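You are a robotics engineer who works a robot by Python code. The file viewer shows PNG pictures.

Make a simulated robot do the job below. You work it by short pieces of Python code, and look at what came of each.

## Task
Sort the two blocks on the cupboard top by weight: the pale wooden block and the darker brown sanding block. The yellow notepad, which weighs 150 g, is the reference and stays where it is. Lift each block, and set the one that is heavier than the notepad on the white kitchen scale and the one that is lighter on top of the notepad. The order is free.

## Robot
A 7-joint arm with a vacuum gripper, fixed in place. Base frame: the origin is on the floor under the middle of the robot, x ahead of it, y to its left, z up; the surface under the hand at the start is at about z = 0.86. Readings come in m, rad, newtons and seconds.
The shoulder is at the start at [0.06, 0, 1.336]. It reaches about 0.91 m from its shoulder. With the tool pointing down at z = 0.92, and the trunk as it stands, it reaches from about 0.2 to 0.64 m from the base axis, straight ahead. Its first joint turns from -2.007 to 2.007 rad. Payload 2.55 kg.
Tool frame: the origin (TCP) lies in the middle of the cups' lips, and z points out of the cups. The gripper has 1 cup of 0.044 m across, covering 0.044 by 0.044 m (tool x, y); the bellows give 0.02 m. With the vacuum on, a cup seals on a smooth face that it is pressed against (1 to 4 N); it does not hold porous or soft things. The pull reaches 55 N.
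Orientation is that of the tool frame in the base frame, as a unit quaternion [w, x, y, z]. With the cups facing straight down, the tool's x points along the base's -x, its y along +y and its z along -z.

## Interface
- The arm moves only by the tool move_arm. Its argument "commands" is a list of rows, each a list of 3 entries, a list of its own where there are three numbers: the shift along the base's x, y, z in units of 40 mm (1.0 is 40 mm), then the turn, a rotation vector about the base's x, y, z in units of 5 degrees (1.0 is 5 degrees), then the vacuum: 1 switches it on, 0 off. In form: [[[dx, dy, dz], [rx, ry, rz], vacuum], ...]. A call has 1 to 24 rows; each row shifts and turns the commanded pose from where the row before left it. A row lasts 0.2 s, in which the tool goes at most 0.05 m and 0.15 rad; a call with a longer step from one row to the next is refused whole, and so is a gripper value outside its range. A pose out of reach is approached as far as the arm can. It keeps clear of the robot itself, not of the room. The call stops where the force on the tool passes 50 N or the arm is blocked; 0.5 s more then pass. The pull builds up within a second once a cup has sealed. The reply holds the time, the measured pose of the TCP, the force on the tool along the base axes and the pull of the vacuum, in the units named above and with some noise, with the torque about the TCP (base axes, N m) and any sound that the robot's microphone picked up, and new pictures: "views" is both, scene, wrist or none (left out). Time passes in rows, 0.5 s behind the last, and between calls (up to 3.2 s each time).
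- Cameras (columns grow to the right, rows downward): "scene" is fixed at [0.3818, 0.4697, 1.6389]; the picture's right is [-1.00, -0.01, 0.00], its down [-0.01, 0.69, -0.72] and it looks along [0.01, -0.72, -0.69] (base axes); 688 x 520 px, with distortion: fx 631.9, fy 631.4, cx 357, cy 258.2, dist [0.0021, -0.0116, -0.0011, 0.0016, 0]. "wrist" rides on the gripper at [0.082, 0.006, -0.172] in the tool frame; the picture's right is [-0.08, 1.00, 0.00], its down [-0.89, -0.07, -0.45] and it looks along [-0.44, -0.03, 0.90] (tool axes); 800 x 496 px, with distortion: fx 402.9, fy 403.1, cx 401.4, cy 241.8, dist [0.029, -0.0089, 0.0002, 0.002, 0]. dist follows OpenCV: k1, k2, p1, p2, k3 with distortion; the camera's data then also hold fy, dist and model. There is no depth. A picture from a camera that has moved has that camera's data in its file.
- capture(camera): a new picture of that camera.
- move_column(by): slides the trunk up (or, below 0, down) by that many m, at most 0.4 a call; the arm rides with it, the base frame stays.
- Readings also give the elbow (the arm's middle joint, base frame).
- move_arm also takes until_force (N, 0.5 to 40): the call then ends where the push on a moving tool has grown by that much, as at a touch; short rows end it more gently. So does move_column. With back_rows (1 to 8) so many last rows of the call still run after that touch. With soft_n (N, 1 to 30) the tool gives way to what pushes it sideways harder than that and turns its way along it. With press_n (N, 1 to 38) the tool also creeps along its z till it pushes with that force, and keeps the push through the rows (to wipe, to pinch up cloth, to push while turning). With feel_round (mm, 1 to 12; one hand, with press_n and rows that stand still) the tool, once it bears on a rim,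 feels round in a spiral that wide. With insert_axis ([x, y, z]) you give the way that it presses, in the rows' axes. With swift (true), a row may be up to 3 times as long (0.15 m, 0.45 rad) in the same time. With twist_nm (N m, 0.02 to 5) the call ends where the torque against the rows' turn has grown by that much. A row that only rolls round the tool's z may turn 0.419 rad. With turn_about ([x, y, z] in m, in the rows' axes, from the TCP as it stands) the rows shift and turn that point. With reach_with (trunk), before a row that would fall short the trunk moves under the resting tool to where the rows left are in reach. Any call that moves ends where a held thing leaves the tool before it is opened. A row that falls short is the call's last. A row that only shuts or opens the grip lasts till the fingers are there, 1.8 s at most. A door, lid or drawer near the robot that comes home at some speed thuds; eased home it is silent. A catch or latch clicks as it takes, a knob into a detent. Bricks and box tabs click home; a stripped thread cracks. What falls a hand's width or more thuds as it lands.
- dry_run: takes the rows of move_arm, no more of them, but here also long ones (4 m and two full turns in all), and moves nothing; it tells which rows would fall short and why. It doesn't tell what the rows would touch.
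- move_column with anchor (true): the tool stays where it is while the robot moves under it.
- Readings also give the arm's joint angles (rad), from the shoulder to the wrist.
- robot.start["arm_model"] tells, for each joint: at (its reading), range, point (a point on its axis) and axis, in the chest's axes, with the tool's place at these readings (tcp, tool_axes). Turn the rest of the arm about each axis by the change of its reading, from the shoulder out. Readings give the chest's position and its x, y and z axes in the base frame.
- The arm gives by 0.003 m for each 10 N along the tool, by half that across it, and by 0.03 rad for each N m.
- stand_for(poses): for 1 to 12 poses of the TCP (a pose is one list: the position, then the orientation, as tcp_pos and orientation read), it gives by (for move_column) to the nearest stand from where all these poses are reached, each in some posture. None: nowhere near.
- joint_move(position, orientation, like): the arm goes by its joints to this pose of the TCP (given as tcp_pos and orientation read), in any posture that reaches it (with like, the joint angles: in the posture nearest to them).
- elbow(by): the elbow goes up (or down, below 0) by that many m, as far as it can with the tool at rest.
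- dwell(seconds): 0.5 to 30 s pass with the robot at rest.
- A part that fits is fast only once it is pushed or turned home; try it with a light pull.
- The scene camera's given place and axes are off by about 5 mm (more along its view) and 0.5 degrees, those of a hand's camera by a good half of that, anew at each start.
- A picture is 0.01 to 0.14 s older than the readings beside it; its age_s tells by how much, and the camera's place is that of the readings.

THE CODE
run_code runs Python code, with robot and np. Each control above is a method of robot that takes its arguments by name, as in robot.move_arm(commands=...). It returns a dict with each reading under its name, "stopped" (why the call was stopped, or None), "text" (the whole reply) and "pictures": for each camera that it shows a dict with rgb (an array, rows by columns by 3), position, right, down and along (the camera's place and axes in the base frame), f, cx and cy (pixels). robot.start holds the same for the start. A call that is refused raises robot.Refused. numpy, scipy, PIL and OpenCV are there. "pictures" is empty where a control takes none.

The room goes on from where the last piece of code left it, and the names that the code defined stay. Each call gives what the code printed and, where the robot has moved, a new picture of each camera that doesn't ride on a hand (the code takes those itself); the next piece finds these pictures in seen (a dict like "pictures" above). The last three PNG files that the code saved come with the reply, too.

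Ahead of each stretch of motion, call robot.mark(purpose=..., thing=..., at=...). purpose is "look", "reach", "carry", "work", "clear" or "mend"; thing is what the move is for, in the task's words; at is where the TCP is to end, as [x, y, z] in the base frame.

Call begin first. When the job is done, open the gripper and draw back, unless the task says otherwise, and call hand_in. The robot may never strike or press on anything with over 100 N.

Request:
begin()

```text
The code runs in /workdir/runs/start0.
t: 0.0
tcp_pos: [0.2719, -0.2905, 1.172]
orientation: [0.0, 0.0, 1.0, -0.001]
wrist_force: [0.0, -0.4, 0.5]
torque: [-0.02, -0.03, 0.04]
pull: 0.1
joint angles: [0.942, 0.218, 0.002, 2.1, 0.0, 0.824, -0.942]
elbow: [0.119, -0.0807, 1.6338]
trunk travel left (down, up): [-0.888, 0.102]
chest position: [0.0004, 0.0017, 1.3363]
chest axes: [[1.0, 0.0004, 0.0], [-0.0004, 1.0, -0.0001], [0.0, 0.0001, 1.0]]
at 0 s; pictures: scene
```

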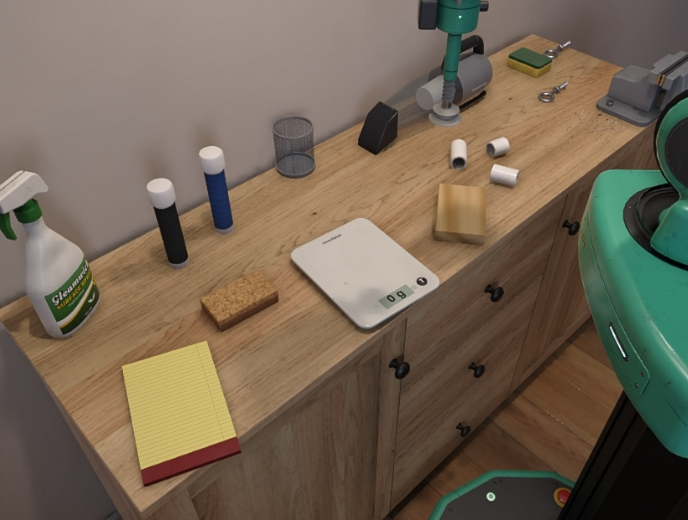

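```python
from PIL import Image
print(robot.start.keys())
for k,v in robot.start.items():
    if k not in('pictures',): print(k, v)
def show(p):
    for k,v in p.items():
        if k!='rgb': print(' ',k,v)
for k,p in robot.start['pictures'].items():
    print(k); show(p)
r=robot.capture(camera='wrist'); w0=r['pictures']['wrist']; show(w0)
Image.fromarray(w0['rgb']).save('w0.png')
r=robot.capture(camera='scene'); s0=r['pictures']['scene']
Image.fromarray(s0['rgb']).resize((1376,1040),Image.LANCZOS).save('s0.png')
```

```text
dict_keys(['stopped', 'text', 't', 'tcp_pos', 'orientation', 'wrist_force', 'torque', 'pull', 'joint angles', 'elbow', 'trunk travel left (down, up)', 'chest position', 'chest axes', 'pictures', 'arm_model'])
stopped None
text t: 0.0
tcp_pos: [0.2719, -0.2905, 1.172]
orientation: [0.0, 0.0, 1.0, -0.001]
wrist_force: [0.0, -0.4, 0.5]
torque: [-0.02, -0.03, 0.04]
pull: 0.1
joint angles: [0.942, 0.218, 0.002, 2.1, 0.0, 0.824, -0.942]
elbow: [0.119, -0.0807, 1.6338]
trunk travel left (down, up): [-0.888, 0.102]
chest position: [0.0004, 0.0017, 1.3363]
chest axes: [[1.0, 0.0004, 0.0], [-0.0004, 1.0, -0.0001], [0.0, 0.0001, 1.0]]
t 0.0
tcp_pos [0.2719, -0.2905, 1.172]
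orientation [0.0, 0.0, 1.0, -0.001]
wrist_force [0.0, -0.4, 0.5]
torque [-0.02, -0.03, 0.04]
pull 0.1
joint angles [0.942, 0.218, 0.002, 2.1, 0.0, 0.824, -0.942]
elbow [0.119, -0.0807, 1.6338]
trunk travel left (down, up) [-0.888, 0.102]
chest position [0.0004, 0.0017, 1.3363]
chest axes [[1.0, 0.0004, 0.0], [-0.0004, 1.0, -0.0001], [0.0, 0.0001, 1.0]]
arm_model {'at': [0.94248, 0.21747, 0.00157, 2.09911, -0.00017, 0.82345, -0.94283], 'range': [[-1.95477, 1.95477], [-0.31416, 2.70526], [-0.45379, 1.65806], [0.03491, 2.56563], [-2.86234, 2.86234], [-2.00713, 0.95993], [-3.00197, 3.00197]], 'point': [[0.06, -0.0001, -0.0998], [0.06, -0.0001, 0.0002], [0.0799, -0.0275, 0.1534], [0.1204, -0.0833, 0.2987], [0.1783, -0.163, 0.2562], [0.271, -0.2906, 0.11], [0.271, -0.2906, 0.04]], 'axis': [[0.0, 0.0001, -1.0], [0.809, 0.5877, 0.0001], [0.809, 0.5877, 0.0001], [0.809, 0.5877, 0.0001], [0.4311, -0.5933, -0.6798], [0.809, 0.5878, 0.0], [-0.0001, 0.0001, -1.0]], 'slides': [False, False, False, False, False, False, False], 'tcp': [0.271, -0.2906, -0.163], 'tool_axes': [[-1.0, -0.0004, 0.0001], [-0.0004, 1.0, 0.0001], [-0.0001, 0.0001, -1.0]]}
scene
  position [0.3818 0.4697 1.6389]
  right [-1.     -0.0097  0.    ]
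  down [-0.0067  0.6925 -0.7213]
  along [ 0.007  -0.7213 -0.6926]
  f 631.9
  cx 357.0
  cy 258.2
  fy 631.4
  dist [ 0.0021 -0.0116 -0.0011  0.0016  0.    ]
  model radial
  age_s 0.031
wrist
  position [ 0.1886 -0.2833  1.3445]
  right [7.770e-02 9.969e-01 4.000e-04]
  down [ 0.8932 -0.0698  0.4443]
  along [ 0.4429 -0.0341 -0.8959]
  f 402.9
  cx 401.4
  cy 241.8
  fy 403.1
  dist [ 0.029  -0.0089  0.0002  0.002   0.    ]
  model radial
  age_s 0.029
  position [ 0.1886 -0.2833  1.3445]
  right [7.770e-02 9.969e-01 4.000e-04]
  down [ 0.8932 -0.0698  0.4443]
  along [ 0.4429 -0.0341 -0.8959]
  f 402.9
  cx 401.4
  cy 241.8
  fy 403.1
  dist [ 0.029  -0.0089  0.0002  0.002   0.    ]
  model radial
  age_s 0.029
at 0 s; pictures: w0.png, s0.png
```

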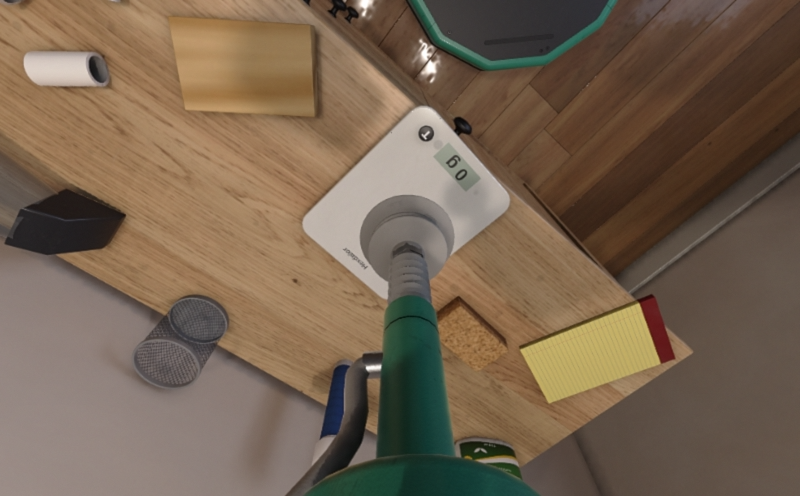

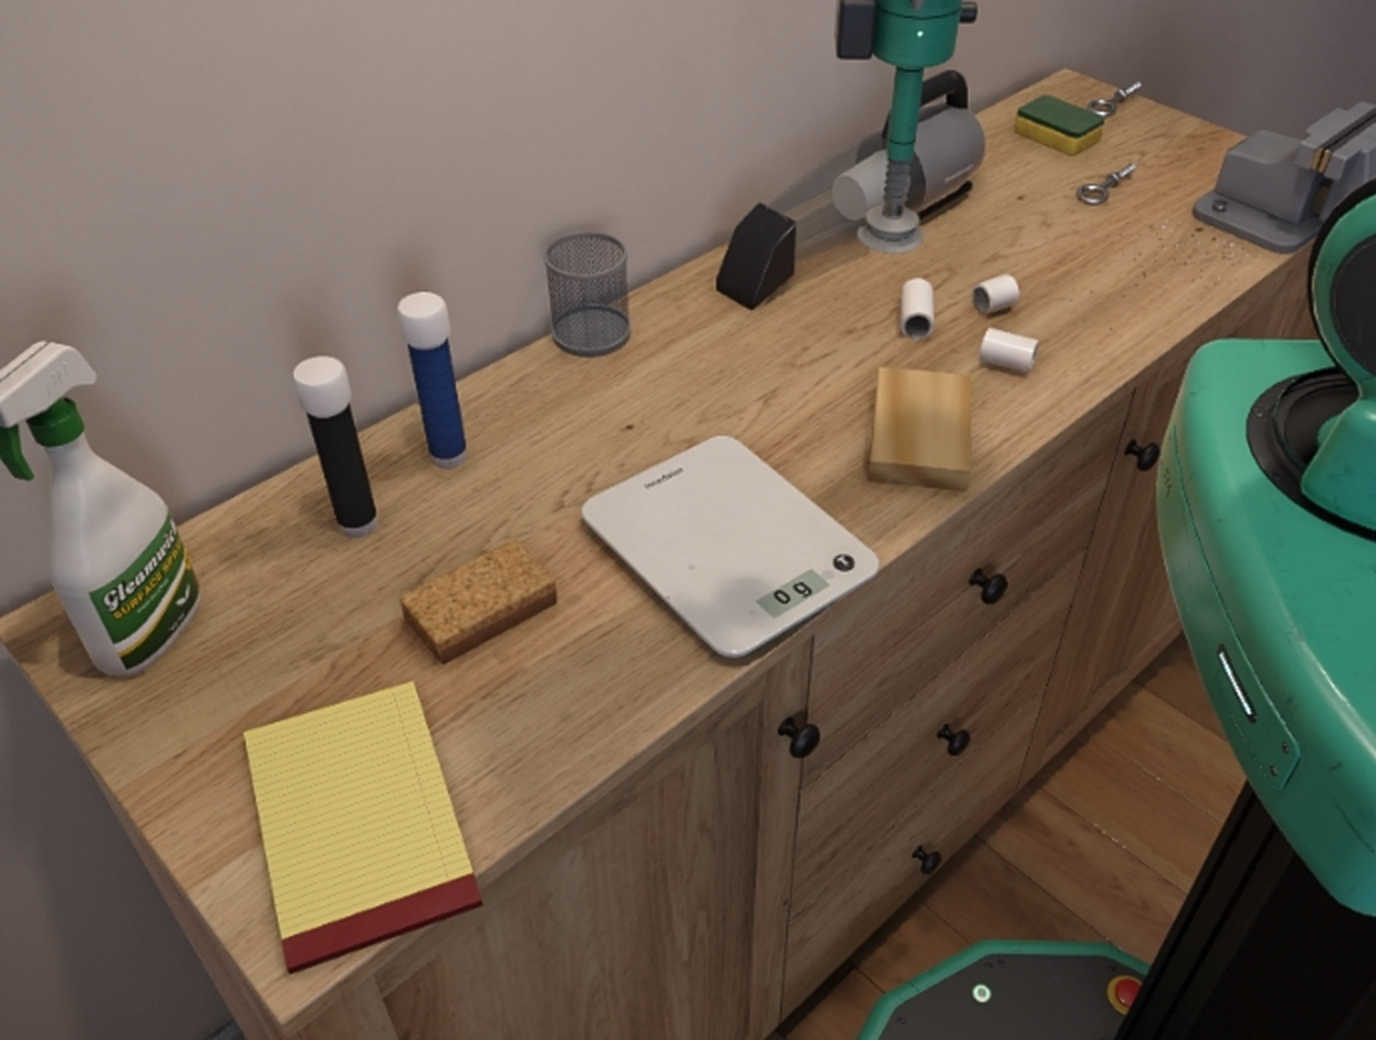

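```python
import cv2
def K(p): return np.array([[p['f'],0,p['cx']],[0,p['fy'],p['cy']],[0,0,1.]])
def Rm(p): return np.array([p['right'],p['down'],p['along']]).T
def ray(p,uv):
    n=cv2.undistortPoints(np.array([[uv]],float),K(p),np.array(p['dist'],float))[0,0]
    d=Rm(p)@np.array([n[0],n[1],1]); return np.array(p['position']),d/np.linalg.norm(d)
def onz(p,uv,z):
    o,d=ray(p,uv); return o+d*(z-o[2])/d[2]
def tri(*a):
    A=np.zeros((3,3));b=np.zeros(3);rs=[ray(p,uv) for p,uv in a]
    for o,d in rs:
        M=np.eye(3)-np.outer(d,d);A+=M;b+=M@o
    x=np.linalg.solve(A,b)
    return x,[np.linalg.norm(np.cross(x-o,d)) for o,d in rs]
def proj(p,X):
    c=Rm(p).T@(np.array(X,float)-np.array(p['position']))
    return cv2.projectPoints(c[None],np.zeros(3),np.zeros(3),K(p),np.array(p['dist'],float))[0][0,0]
from PIL import ImageDraw
def crop(p,box,s=6,grid=10):
    im=Image.fromarray(p['rgb']).crop(box); im=im.resize((im.width*s,im.height*s),Image.BICUBIC)
    d=ImageDraw.Draw(im)
    for u in range((box[0]//grid+1)*grid,box[2],grid):
        x=(u-box[0]+.5)*s; d.line([x,0,x,6],fill='cyan'); d.text((x-8,8),str(u),fill='cyan')
        for v in range((box[1]//grid+1)*grid,box[3],grid):
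            y=(v-box[1]+.5)*s; d.ellipse([x-1,y-1,x+1,y+1],fill='cyan')
    for v in range((box[1]//grid+1)*grid,box[3],grid):
        y=(v-box[1]+.5)*s; d.text((2,y-5),str(v),fill='cyan')
    return im
def side(ims,name):
    W=sum(i.width for i in ims);H=max(i.height for i in ims);o=Image.new('RGB',(W,H));x=0
    for i in ims:o.paste(i,(x,0));x+=i.width
    o.save(name)
side([crop(s0,(420,170,500,255),8),crop(w0,(160,5,330,130),5)],'a.png')
side([crop(s0,(190,260,290,340),8),crop(w0,(425,285,520,380),8)],'b.png')
```

```text
at 0 s; pictures: a.png, b.png
```

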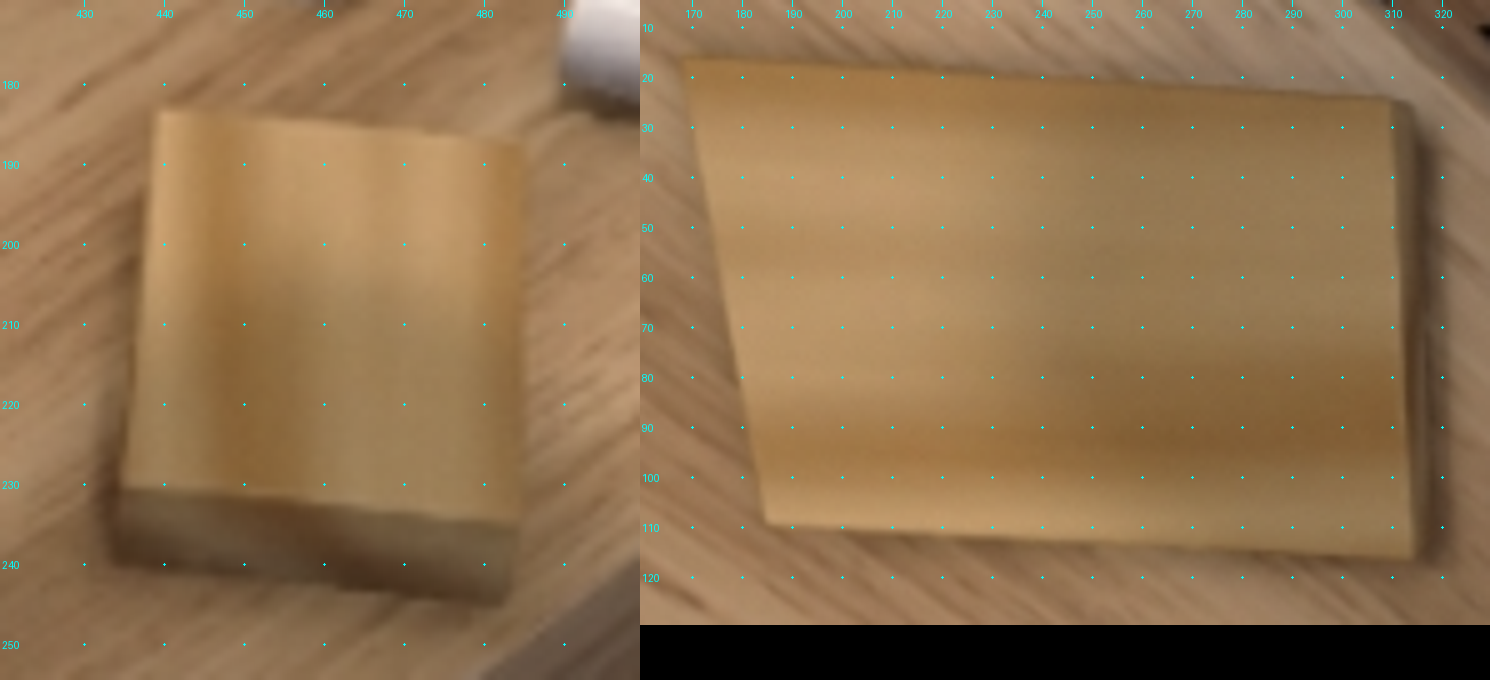

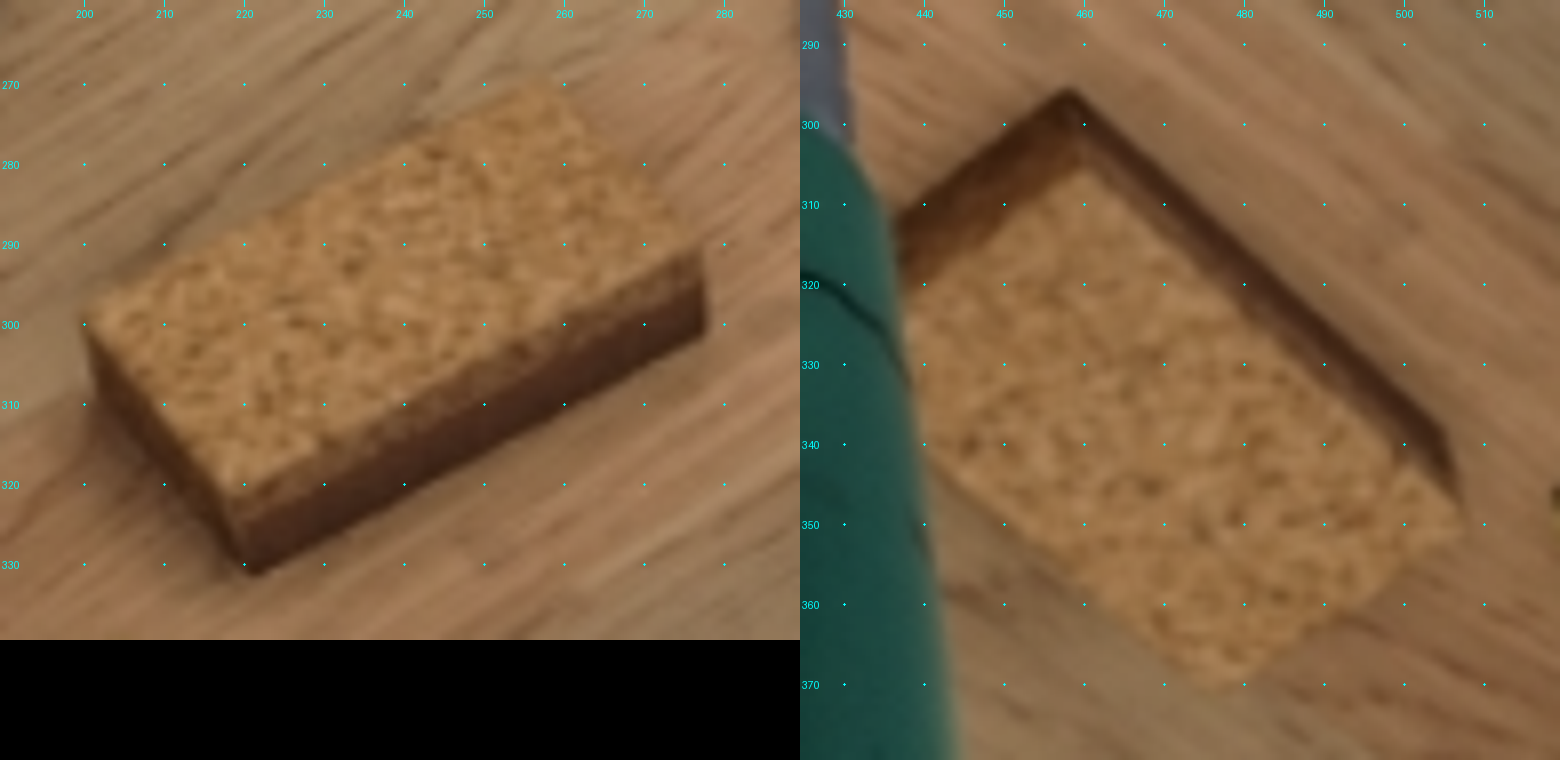

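```python
np.set_printoptions(precision=4,suppress=True)
wood=[((439,183.2),(184.5,109.3)),((485.3,187.2),(168,16)),((484.5,235),(309.5,24.5)),((434.8,230.3),(314,116))]
cork=[((276.5,290),(460,305.5)),((218.3,321),(508,349.5)),((200,299),(476.5,372))]
for n,L in(('wood',wood),('cork',cork)):
    P=[]
    for a,b in L:
        x,e=tri((s0,a),(w0,b));P.append(x);print(n,x,np.round(e,4))
    P=np.array(P);print(P.mean(0),np.linalg.norm(P-np.roll(P,1,0),axis=1))
print('cork bottom',tri((s0,(277.5,301)),(w0,(458,295.5))),tri((s0,(221,331.5)),(w0,(505,338.5))))
print('wood bottom',tri((s0,(482.5,245.3)),(w0,(314,25.5))))
side([crop(s0,(280,205,450,340),5),crop(w0,(295,95,520,305),4)],'a.png')
side([crop(s0,(110,330,250,495),5),crop(w0,(510,285,700,415),5)],'b.png')
```

```text
wood [ 0.2342 -0.5173  0.8954] [0.0019 0.0019]
wood [ 0.1477 -0.5055  0.8952] [0.0032 0.0032]
wood [ 0.1655 -0.3721  0.8903] [0.0021 0.0021]
wood [ 0.2521 -0.3828  0.8916] [0.0014 0.0014]
[ 0.1999 -0.4444  0.8931] [0.1358 0.0873 0.1346 0.0873]
cork [ 0.517  -0.2296  0.8926] [0.0025 0.0025]
cork [ 0.5997 -0.1623  0.8926] [0.0032 0.0032]
cork [ 0.637  -0.2073  0.8939] [0.0023 0.0023]
[ 0.5846 -0.1998  0.893 ] [0.1221 0.1066 0.0585]
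cork bottom (array([ 0.5177, -0.2291,  0.8671]), [np.float64(0.0022044353372286064), np.float64(0.0022044353372287287)]) (array([ 0.599 , -0.1611,  0.8691]), [np.float64(0.0028726452544872378), np.float64(0.002872645254487244)])
wood bottom (array([ 0.1655, -0.3726,  0.865 ]), [np.float64(0.0021357947312847267), np.float64(0.0021357947312847458)])
at 0 s; pictures: a.png, b.png
```

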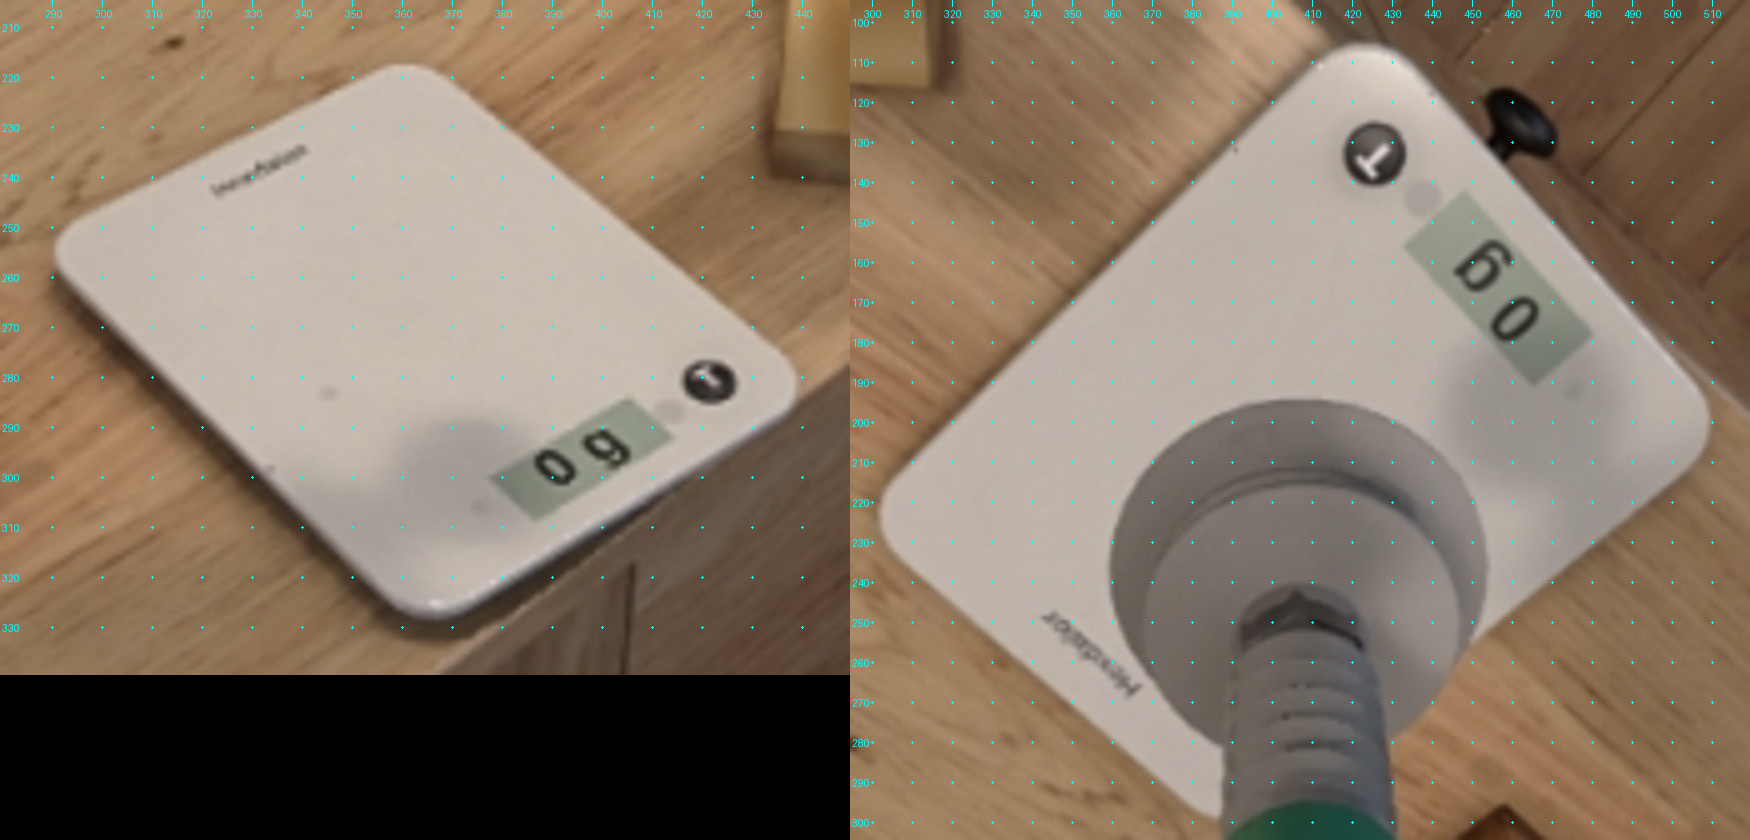

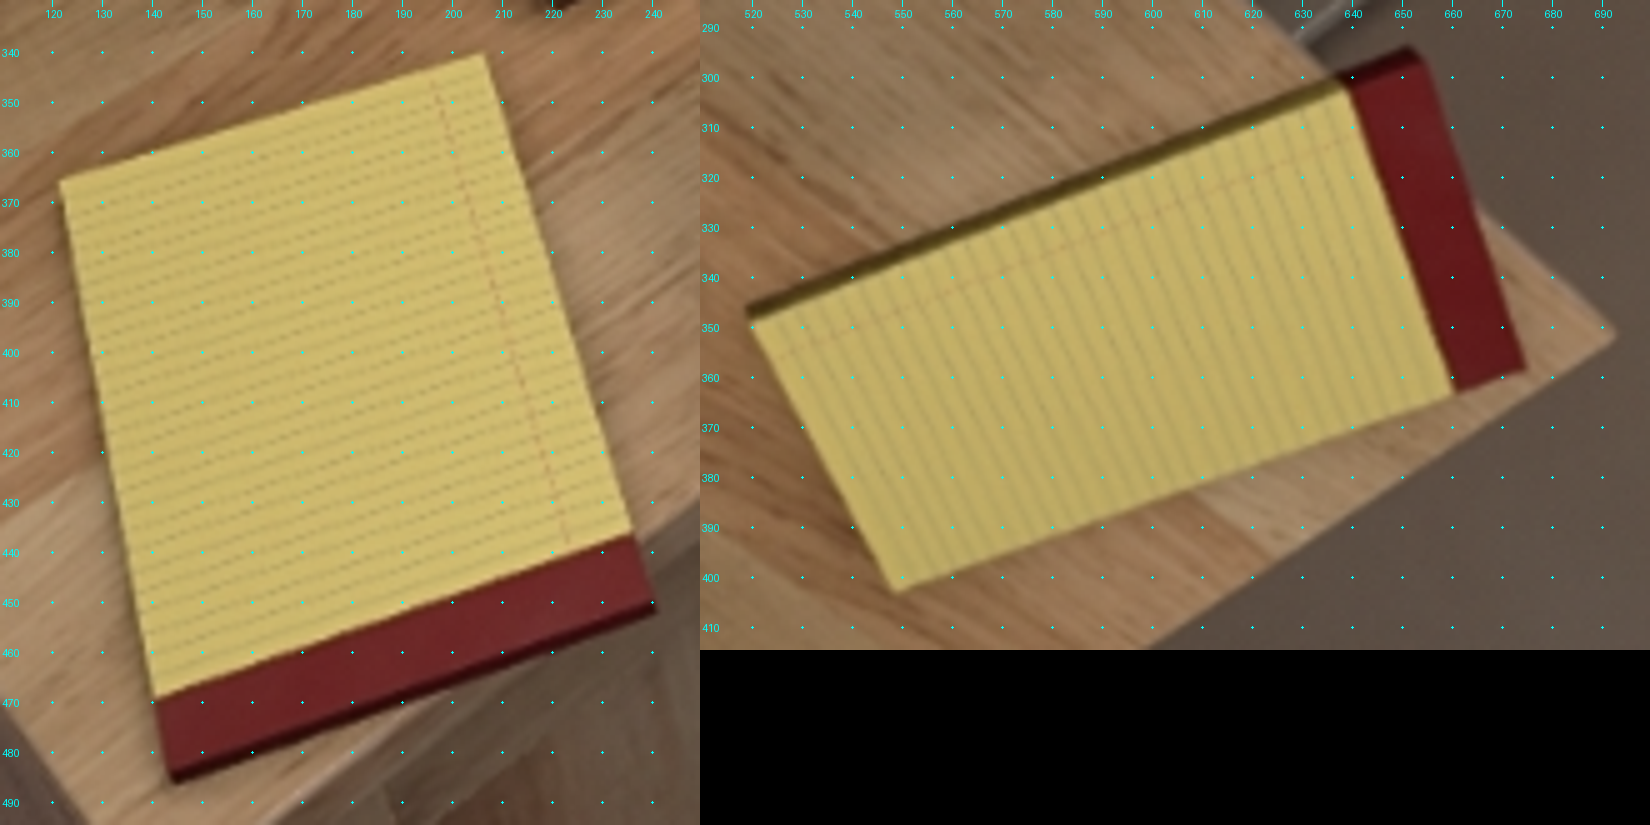

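```python
pad=[((206.3,340),(519.5,349)),((121.3,365.7),(548,403.5)),((143.5,484),(674.7,358)),((240.3,449.5),(654.5,296.5))]
sc=[((421.3,281),(425.5,133)),((405.5,284),(432.5,156)),((414.5,292),(448,142.3)),((386.5,309),(480,177.5)),((377,300),(465.3,191)),((331.5,238.5),(354.5,258))]
for n,L in(('pad',pad),('scale',sc)):
    P=[]
    for a,b in L:
        x,e=tri((s0,a),(w0,b));P.append(x);print(n,x,np.round(e,4))
    P=np.array(P);print(P.mean(0),np.linalg.norm(P-np.roll(P,1,0),axis=1))
for uv in[(361,213),(285,253),(365,332),(445,282)]: print(onz(s0,uv,0.885))
for nm,uv in [('black',(178,263)),('blue',(224,229)),('spray',(68,320)),('pipe',(504,180)),('pipe',(458,160))]: print(nm,onz(s0,uv,0.865))
q=[0,0,1,0]
for P in ([[.2,-.444,.885]],[[.2,-.444,.885],[.38,-.27,.91]],[[.577,-.218,.885]],[[.65,-.05,.89]],[[.2,-.444,.885],[.38,-.27,.91],[.577,-.218,.885],[.65,-.05,.89],[.65,-.05,1.0]]):
    print(robot.stand_for(poses=[p+q for p in P])['text'])
```

```text
pad [ 0.6173 -0.1401  0.8734] [0.0033 0.0033]
pad [ 0.7344 -0.0894  0.8737] [0.0037 0.0037]
pad [0.655  0.093  0.8705] [0.0044 0.0044]
pad [0.5389 0.0421 0.8701] [0.0034 0.0034]
[ 0.6364 -0.0236  0.8719] [0.1984 0.1275 0.199  0.1268]
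scale [ 0.2823 -0.2632  0.8836] [0.0003 0.0003]
scale [ 0.3089 -0.2564  0.8833] [0.0004 0.0004]
scale [ 0.2948 -0.2383  0.8833] [0.0002 0.0002]
scale [ 0.3406 -0.2017  0.8818] [0.0007 0.0007]
scale [ 0.3555 -0.2194  0.8834] [0.0008 0.0008]
scale [ 0.4346 -0.3635  0.8863] [0.0008 0.0008]
[ 0.3361 -0.2571  0.8836] [0.1824 0.0275 0.0229 0.0586 0.0232 0.1644]
[ 0.3832 -0.437   0.885 ]
[ 0.5147 -0.3273  0.885 ]
[ 0.3756 -0.1518  0.885 ]
[ 0.2431 -0.2598  0.885 ]
black [ 0.7039 -0.3209  0.865 ]
blue [ 0.6377 -0.4122  0.865 ]
spray [ 0.853  -0.1879  0.865 ]
pipe [ 0.094  -0.5681  0.865 ]
pipe [ 0.1798 -0.6373  0.865 ]
by: 0.0
by: 0.0
by: -0.1
by: None
by: None
at 0 s; pictures: scene
```

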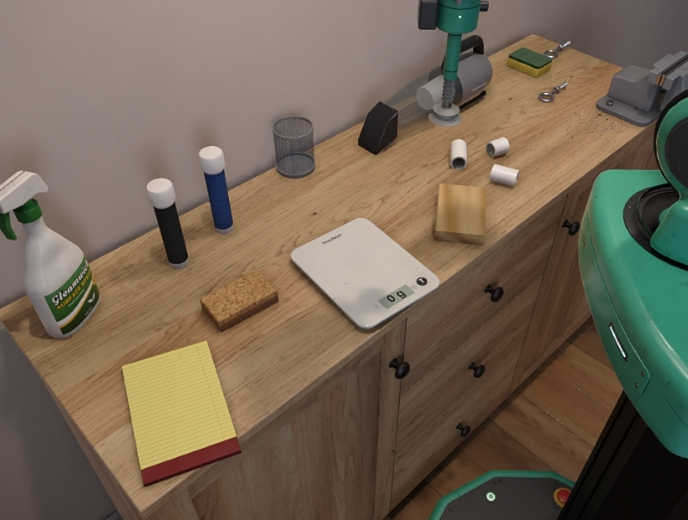

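```python
from scipy.spatial.transform import Rotation as Rot
R0=Rot.from_quat([0,1,0,0])
def quat(yaw):
    x,y,z,w=(Rot.from_euler('z',yaw,degrees=True)*R0).as_quat(); return [w,x,y,z]
for p in ([.636,-.024,.89],[.636,-.024,.95],[.63,-.03,.89],[.62,-.03,.89],[.62,-.03,.95],[.61,-.03,.89],[.60,-.03,.89],[.577,-.218,.95],[.577,-.218,.885]):
    print(p,[robot.stand_for(poses=[p+quat(y)])['text'] for y in (0,30)])
def rows_to(p0,p1,yaw=0,vac=0):
    return [[list((np.array(p1)-p0)/.04),[0,0,yaw/5],vac]]
p0=np.array(robot.start['tcp_pos'])
for p in ([.2,-.444,.885],[.577,-.218,.885],[.577,-.218,.95],[.636,-.024,.89],[.636,-.024,.95]):
    print(p,robot.dry_run(commands=rows_to(p0,p))['text'])
```

```text
[0.636, -0.024, 0.89] ['by: -0.1', 'by: -0.1']
[0.636, -0.024, 0.95] ['by: 0.0', 'by: 0.0']
[0.63, -0.03, 0.89] ['by: -0.1', 'by: -0.1']
[0.62, -0.03, 0.89] ['by: -0.1', 'by: -0.1']
[0.62, -0.03, 0.95] ['by: -0.1', 'by: -0.1']
[0.61, -0.03, 0.89] ['by: -0.1', 'by: -0.1']
[0.6, -0.03, 0.89] ['by: -0.1', 'by: -0.1']
[0.577, -0.218, 0.95] ['by: -0.1', 'by: -0.1']
[0.577, -0.218, 0.885] ['by: -0.1', 'by: -0.1']
[0.2, -0.444, 0.885] every row is in reach
[0.577, -0.218, 0.885] every row is in reach
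[0.577, -0.218, 0.95] every row is in reach
[0.636, -0.024, 0.89] every row is in reach
[0.636, -0.024, 0.95] every row is in reach
at 0 s; pictures: scene
```

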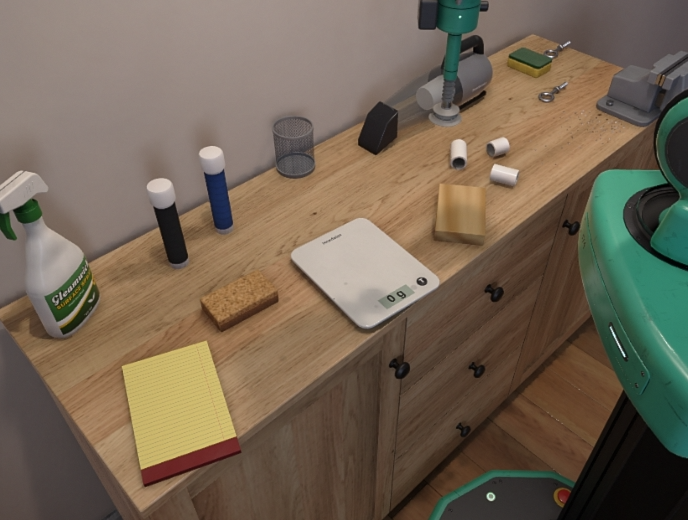

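```python
from scipy.interpolate import CubicSpline
last=robot.start
def bez(P,n=400):
    P=np.array(P,float);t=np.linspace(0,1,n)[:,None];pts=[np.tile(p,(n,1)) for p in P]
    while len(pts)>1: pts=[a*(1-t)+b*t for a,b in zip(pts[:-1],pts[1:])]
    return pts[0]
def path_rows(P,yaw=0,vac=0,vmax=.04,rmax=7.0,turn_win=(0,1)):
    c=bez(P);s=np.r_[0,np.cumsum(np.linalg.norm(np.diff(c,axis=0),axis=1))];L=s[-1]
    for n in range(2,25):
        w=np.minimum(1,np.minimum((np.arange(n)+.7)/2.5,(n-np.arange(n)-.3)/2.5));u=np.r_[0,np.cumsum(w)/w.sum()]
        pts=np.array([np.interp(u*L,s,c[:,k]) for k in range(3)]).T
        a=np.clip((u-turn_win[0])/(turn_win[1]-turn_win[0]),0,1)*yaw
        d=np.diff(pts,axis=0);da=np.diff(a)
        if np.linalg.norm(d,axis=1).max()<=vmax and np.abs(da).max()<=rmax: break
    return [[[float(v) for v in x/.04],[0,0,float(y/5)],vac] for x,y in zip(d,da)]
def mv(rows,**k):
    global last
    last=robot.move_arm(commands=rows,**k);print(last['text']);return last
def here(): return np.array(last['tcp_pos'])
tgt=np.array([.200,-.4444,.935])
rows=path_rows([here(),[.2,-.4444,1.06],tgt],vmax=.045)
print(len(rows),robot.dry_run(commands=rows)['text'])
robot.mark(purpose='reach',thing='pale wooden block',at=[.2,-.4444,.89])
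r=mv(rows,views='wrist');w1=r['pictures']['wrist']
w1=robot.capture(camera='wrist')['pictures']['wrist']
d=robot.dwell(seconds=2);print(d['text']);tare=np.array(d['wrist_force']);last=d
im=Image.fromarray(w1['rgb']);dr=ImageDraw.Draw(im)
for a,b in wood:
    u,v=proj(w1,tri((s0,a),(w0,b))[0]);dr.ellipse([u-2,v-2,u+2,v+2],outline='red')
im.resize((1600,992),Image.LANCZOS).save('w1.png')
```

```text
9 every row is in reach
t: 2.9
tcp_pos: [0.1978, -0.4458, 0.9363]
orientation: [0.0, 0.0, 1.0, -0.001]
wrist_force: [0.8, -1.2, 0.0]
torque: [0.0, -0.01, 0.01]
pull: 0.0
joint angles: [1.269, 0.942, 0.143, 1.557, 0.0, 0.499, -1.269]
elbow: [0.1425, -0.2702, 1.47]
joints allow a turn about the tool's z of: [4.189, -1.745]
trunk travel left (down, up): [-0.888, 0.102]
chest position: [-0.0006, -0.0022, 1.337]
chest axes: [[1.0, 0.0, 0.0001], [0.0, 1.0, 0.001], [-0.0001, -0.001, 1.0]]
t: 4.9
tcp_pos: [0.1978, -0.4458, 0.9363]
orientation: [0.0, 0.0, 1.0, 0.0]
wrist_force: [-0.3, 1.3, 0.7]
mean force: [0.03, -0.27, -0.02]
torque: [0.01, 0.0, 0.0]
pull: 0.1
joint angles: [1.269, 0.942, 0.143, 1.557, 0.0, 0.501, -1.269]
elbow: [0.1425, -0.2702, 1.47]
trunk travel left (down, up): [-0.888, 0.102]
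chest position: [-0.0006, -0.0022, 1.337]
chest axes: [[1.0, 0.0, 0.0001], [0.0, 1.0, 0.001], [-0.0001, -0.001, 1.0]]
at 5 s; pictures: scene, w1.png
```

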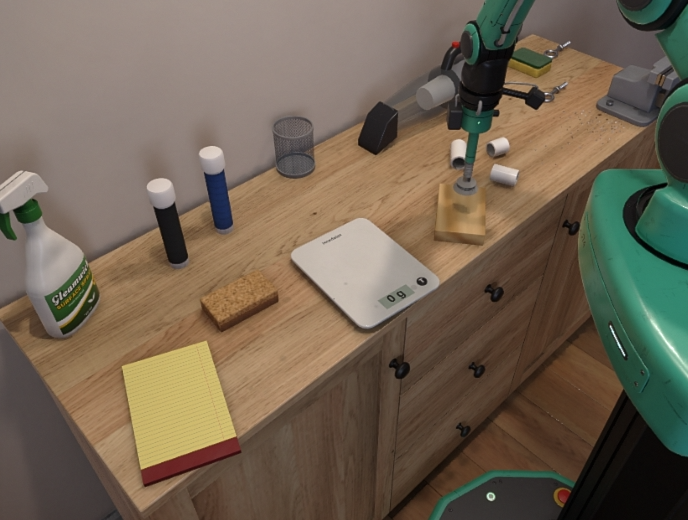

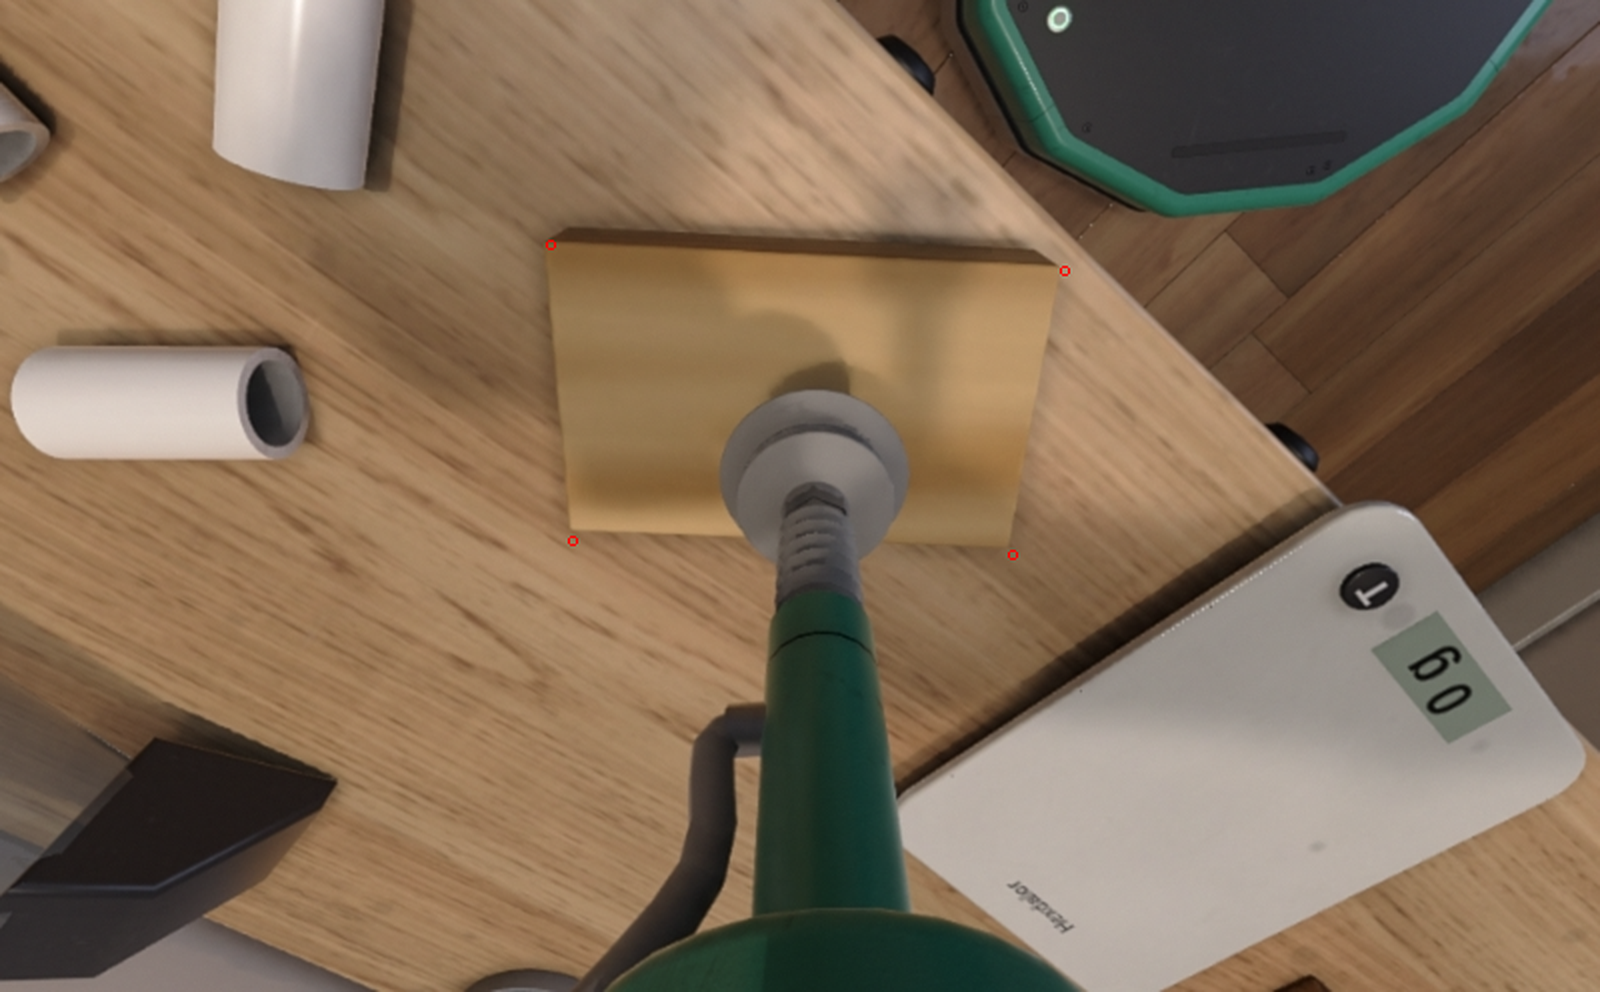

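```python
print(d.keys())
c1=[(285.5,264.5),(273.5,121.5),(529.5,132.5),(505.5,273.5)]
P=[]
for (a,b),c in zip(wood,c1):
    x,e=tri((w0,b),(w1,c));print(x,np.round(e,4),tri((s0,a),(w1,c))[0]);P.append(x)
print(np.mean(P,0))
print(tri((w0,(425.5,133)),(w1,(684.5,293))),tri((w0,(354.5,258)),(w1,(520,453))))
d=robot.dwell(seconds=4);print(d['text']);tare=np.array(d['mean force']);last=d
```

```text
dict_keys(['stopped', 'text', 't', 'tcp_pos', 'orientation', 'wrist_force', 'mean force', 'torque', 'pull', 'joint angles', 'elbow', 'trunk travel left (down, up)', 'chest position', 'chest axes', 'pictures'])
[ 0.2367 -0.5226  0.8847] [0.0012 0.0012] [ 0.2319 -0.5185  0.8931]
[ 0.1493 -0.5106  0.8847] [0.0012 0.0012] [ 0.1457 -0.5055  0.8951]
[ 0.1662 -0.373   0.8855] [0.0013 0.0013] [ 0.1637 -0.3733  0.8891]
[ 0.2531 -0.3832  0.8874] [0.0013 0.0013] [ 0.2505 -0.3832  0.8903]
[ 0.2013 -0.4473  0.8856]
(array([ 0.2824, -0.2624,  0.8792]), [np.float64(0.0011975740143476295), np.float64(0.001197574014347597)]) (array([ 0.4368, -0.3634,  0.8791]), [np.float64(0.0011945213539390925), np.float64(0.0011945213539390276)])
t: 8.9
tcp_pos: [0.1978, -0.4458, 0.9363]
orientation: [0.0, 0.0, 1.0, 0.0]
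wrist_force: [0.3, -0.7, 0.1]
mean force: [0.04, -0.04, 0.01]
torque: [0.0, 0.01, -0.01]
pull: 0.1
joint angles: [1.269, 0.942, 0.143, 1.557, 0.0, 0.501, -1.269]
elbow: [0.1425, -0.2702, 1.47]
trunk travel left (down, up): [-0.888, 0.102]
chest position: [-0.0006, -0.0022, 1.337]
chest axes: [[1.0, 0.0, 0.0001], [0.0, 1.0, 0.001], [-0.0001, -0.001, 1.0]]
at 9 s; pictures: scene
```

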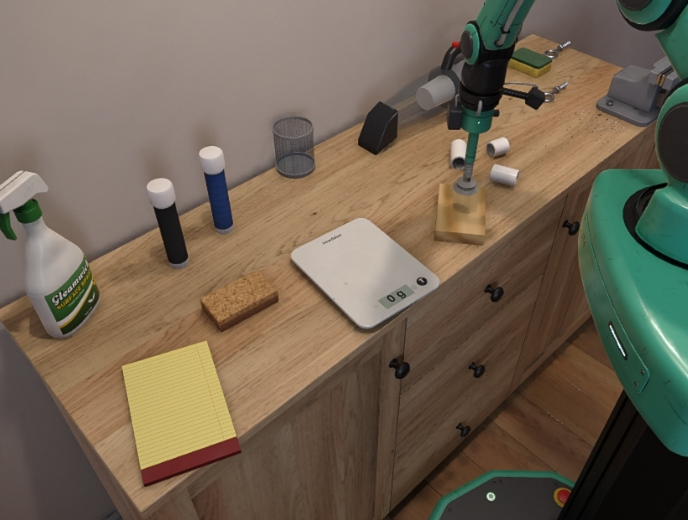

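```python
robot.mark(purpose='reach',thing='pale wooden block',at=[.2,-.446,.885])
rows=[[[.025,0,-.4],[0,0,0],0]]*2+[[[0,0,-.1],[0,0,0],1]]*8
r=mv(rows,until_force=3.0,views='wrist')
Image.fromarray(r['pictures']['wrist']['rgb']).save('w2.png')
```

```text
t: 11.6
tcp_pos: [0.1992, -0.4425, 0.8952]
orientation: [0.0, 0.0, 1.0, 0.0]
wrist_force: [0.1, 0.1, 0.3]
torque: [0.02, -0.01, 0.01]
pull: 55.4
joint angles: [1.264, 1.058, 0.159, 1.468, 0.0, 0.461, -1.264]
elbow: [0.1491, -0.2819, 1.433]
joints allow a turn about the tool's z of: [4.189, -1.745]
trunk travel left (down, up): [-0.888, 0.102]
chest position: [-0.0018, 0.0021, 1.3359]
chest axes: [[1.0, 0.0, 0.0013], [0.0, 1.0, -0.0019], [-0.0013, 0.0019, 1.0]]
stopped in row 7: the force on the tool changed by as much as was asked; the commanded pose now lies on the row's line, as far along as the tool got
at 12 s; pictures: scene, w2.png
```

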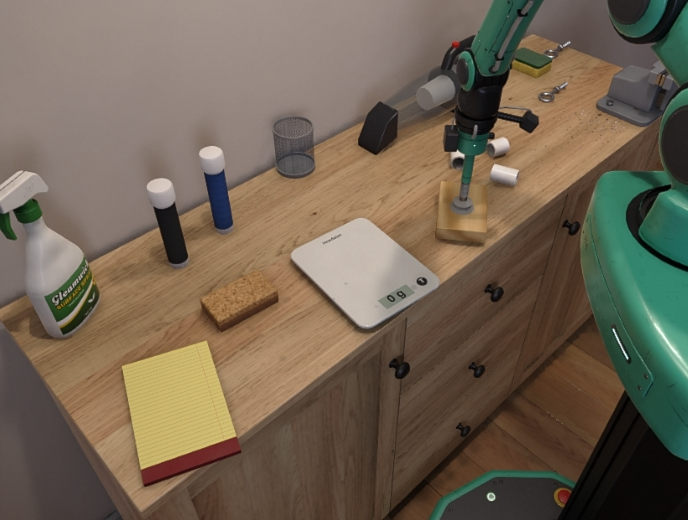

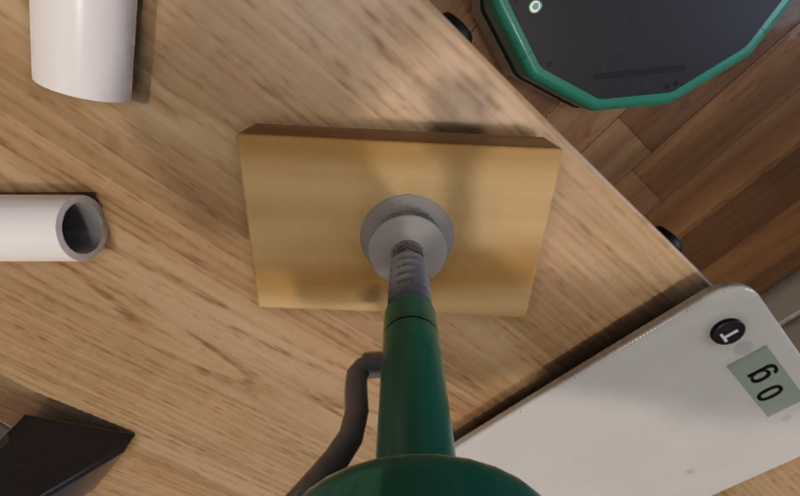

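```python
w2=r['pictures']['wrist'];grip1=here()
robot.mark(purpose='carry',thing='pale wooden block',at=[.2,-.443,.955])
r=mv([[[0,0,z],[0,0,0],1] for z in (.2,.5,.5,.3)],views='wrist')
d=robot.dwell(seconds=4);print(d['text']);last=d
print('grams',-(d['mean force'][2]-tare[2])/9.81*1000)
w3=robot.capture(camera='wrist')['pictures']['wrist'];Image.fromarray(w3['rgb']).save('w3.png')
```

```text
t: 13.4
tcp_pos: [0.2009, -0.4429, 0.9551]
orientation: [0.0, 0.0, 1.0, 0.0]
wrist_force: [0.2, -0.9, -2.0]
torque: [0.02, 0.04, 0.02]
pull: 55.3
joint angles: [1.262, 0.904, 0.145, 1.56, 0.0, 0.538, -1.264]
elbow: [0.1441, -0.2642, 1.4824]
joints allow a turn about the tool's z of: [4.189, -1.745]
trunk travel left (down, up): [-0.888, 0.102]
chest position: [-0.0019, 0.0024, 1.3359]
chest axes: [[1.0, 0.0, 0.0014], [0.0, 1.0, -0.0021], [-0.0014, 0.0021, 1.0]]
t: 17.4
tcp_pos: [0.2008, -0.4431, 0.9553]
orientation: [0.0, 0.0, 1.0, 0.0]
wrist_force: [-0.1, -0.4, -2.3]
mean force: [-0.06, 0.13, -1.4]
torque: [0.0, 0.02, 0.01]
pull: 55.1
joint angles: [1.262, 0.904, 0.145, 1.56, 0.0, 0.536, -1.264]
elbow: [0.1458, -0.2656, 1.484]
trunk travel left (down, up): [-0.888, 0.102]
chest position: [-0.002, 0.0025, 1.3359]
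chest axes: [[1.0, 0.0, 0.0015], [0.0, 1.0, -0.0022], [-0.0015, 0.0022, 1.0]]
grams 143.7308868501529
at 17 s; pictures: scene, w3.png
```

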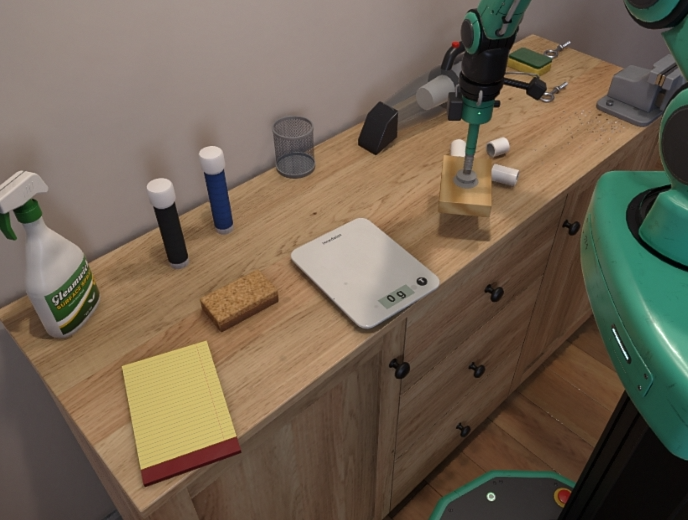

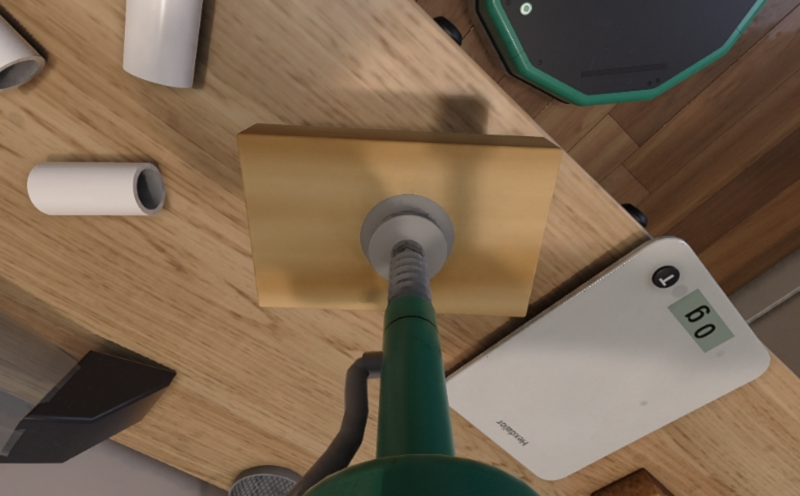

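```python
W=[]
for i in range(3):
    d=robot.dwell(seconds=15);last=d;W.append(d['mean force']);print(d['t'],d['mean force'],d['pull'])
print(np.mean(W,0),-np.mean(W,0)[2]/9.81*1000)
```

```text
32.4 [-0.05, -0.03, -1.57] 54.9
47.4 [-0.01, -0.01, -1.56] 54.8
62.4 [-0.06, -0.05, -1.6] 55.1
[-0.04   -0.03   -1.5767] 160.72035338090384
at 62 s; pictures: scene
```

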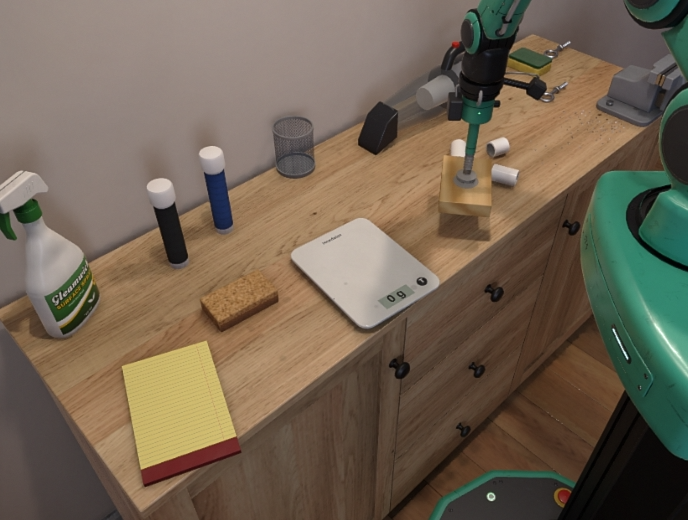

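```python
tgt=np.array([.388,-.305,.932])
rows=path_rows([here(),[.29,-.377,.97],[.388,-.305,.975],tgt],yaw=46,vac=1,vmax=.035,turn_win=(0,.92))
dr_=robot.dry_run(commands=rows)['text'];print(len(rows),dr_)
assert 'every row' in dr_
robot.mark(purpose='carry',thing='pale wooden block',at=[.388,-.305,.912])
r=mv(rows,views='wrist');w4=r['pictures']['wrist'];Image.fromarray(w4['rgb']).save('w4.png')
if r['stopped'] is None and r['pull']>40:
    r=mv([[[0,0,-.075],[0,0,0],1]]*11,until_force=3.0,views='wrist')
    Image.fromarray(r['pictures']['wrist']['rgb']).save('w5.png')
```

```text
10 every row is in reach
t: 64.8
tcp_pos: [0.3899, -0.3056, 0.9304]
orientation: [0.001, -0.392, 0.92, 0.0]
wrist_force: [0.6, 0.7, -1.1]
torque: [0.02, 0.05, 0.03]
pull: 54.7
joint angles: [0.749, 0.909, 0.201, 1.573, 0.01, 0.463, -1.562]
elbow: [0.2658, -0.1927, 1.4707]
joints allow a turn about the tool's z of: [4.538, -1.396]
trunk travel left (down, up): [-0.888, 0.102]
chest position: [-0.003, 0.0022, 1.3362]
chest axes: [[1.0, 0.0, 0.002], [0.0, 1.0, -0.0018], [-0.002, 0.0018, 1.0]]
t: 67.4
tcp_pos: [0.3886, -0.3067, 0.9051]
orientation: [0.001, -0.392, 0.92, -0.001]
wrist_force: [0.4, 1.2, -0.8]
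torque: [-0.02, 0.02, 0.02]
pull: 55.2
joint angles: [0.752, 0.972, 0.215, 1.527, 0.003, 0.428, -1.56]
elbow: [0.2716, -0.1979, 1.4527]
joints allow a turn about the tool's z of: [4.538, -1.396]
trunk travel left (down, up): [-0.888, 0.102]
chest position: [-0.0028, 0.0023, 1.3362]
chest axes: [[1.0, 0.0, 0.0019], [0.0, 1.0, -0.0018], [-0.0019, 0.0018, 1.0]]
stopped in row 11: the force on the tool changed by as much as was asked; the commanded pose now lies on the row's line, as far along as the tool got
at 67 s; pictures: scene, w4.png, w5.png
```

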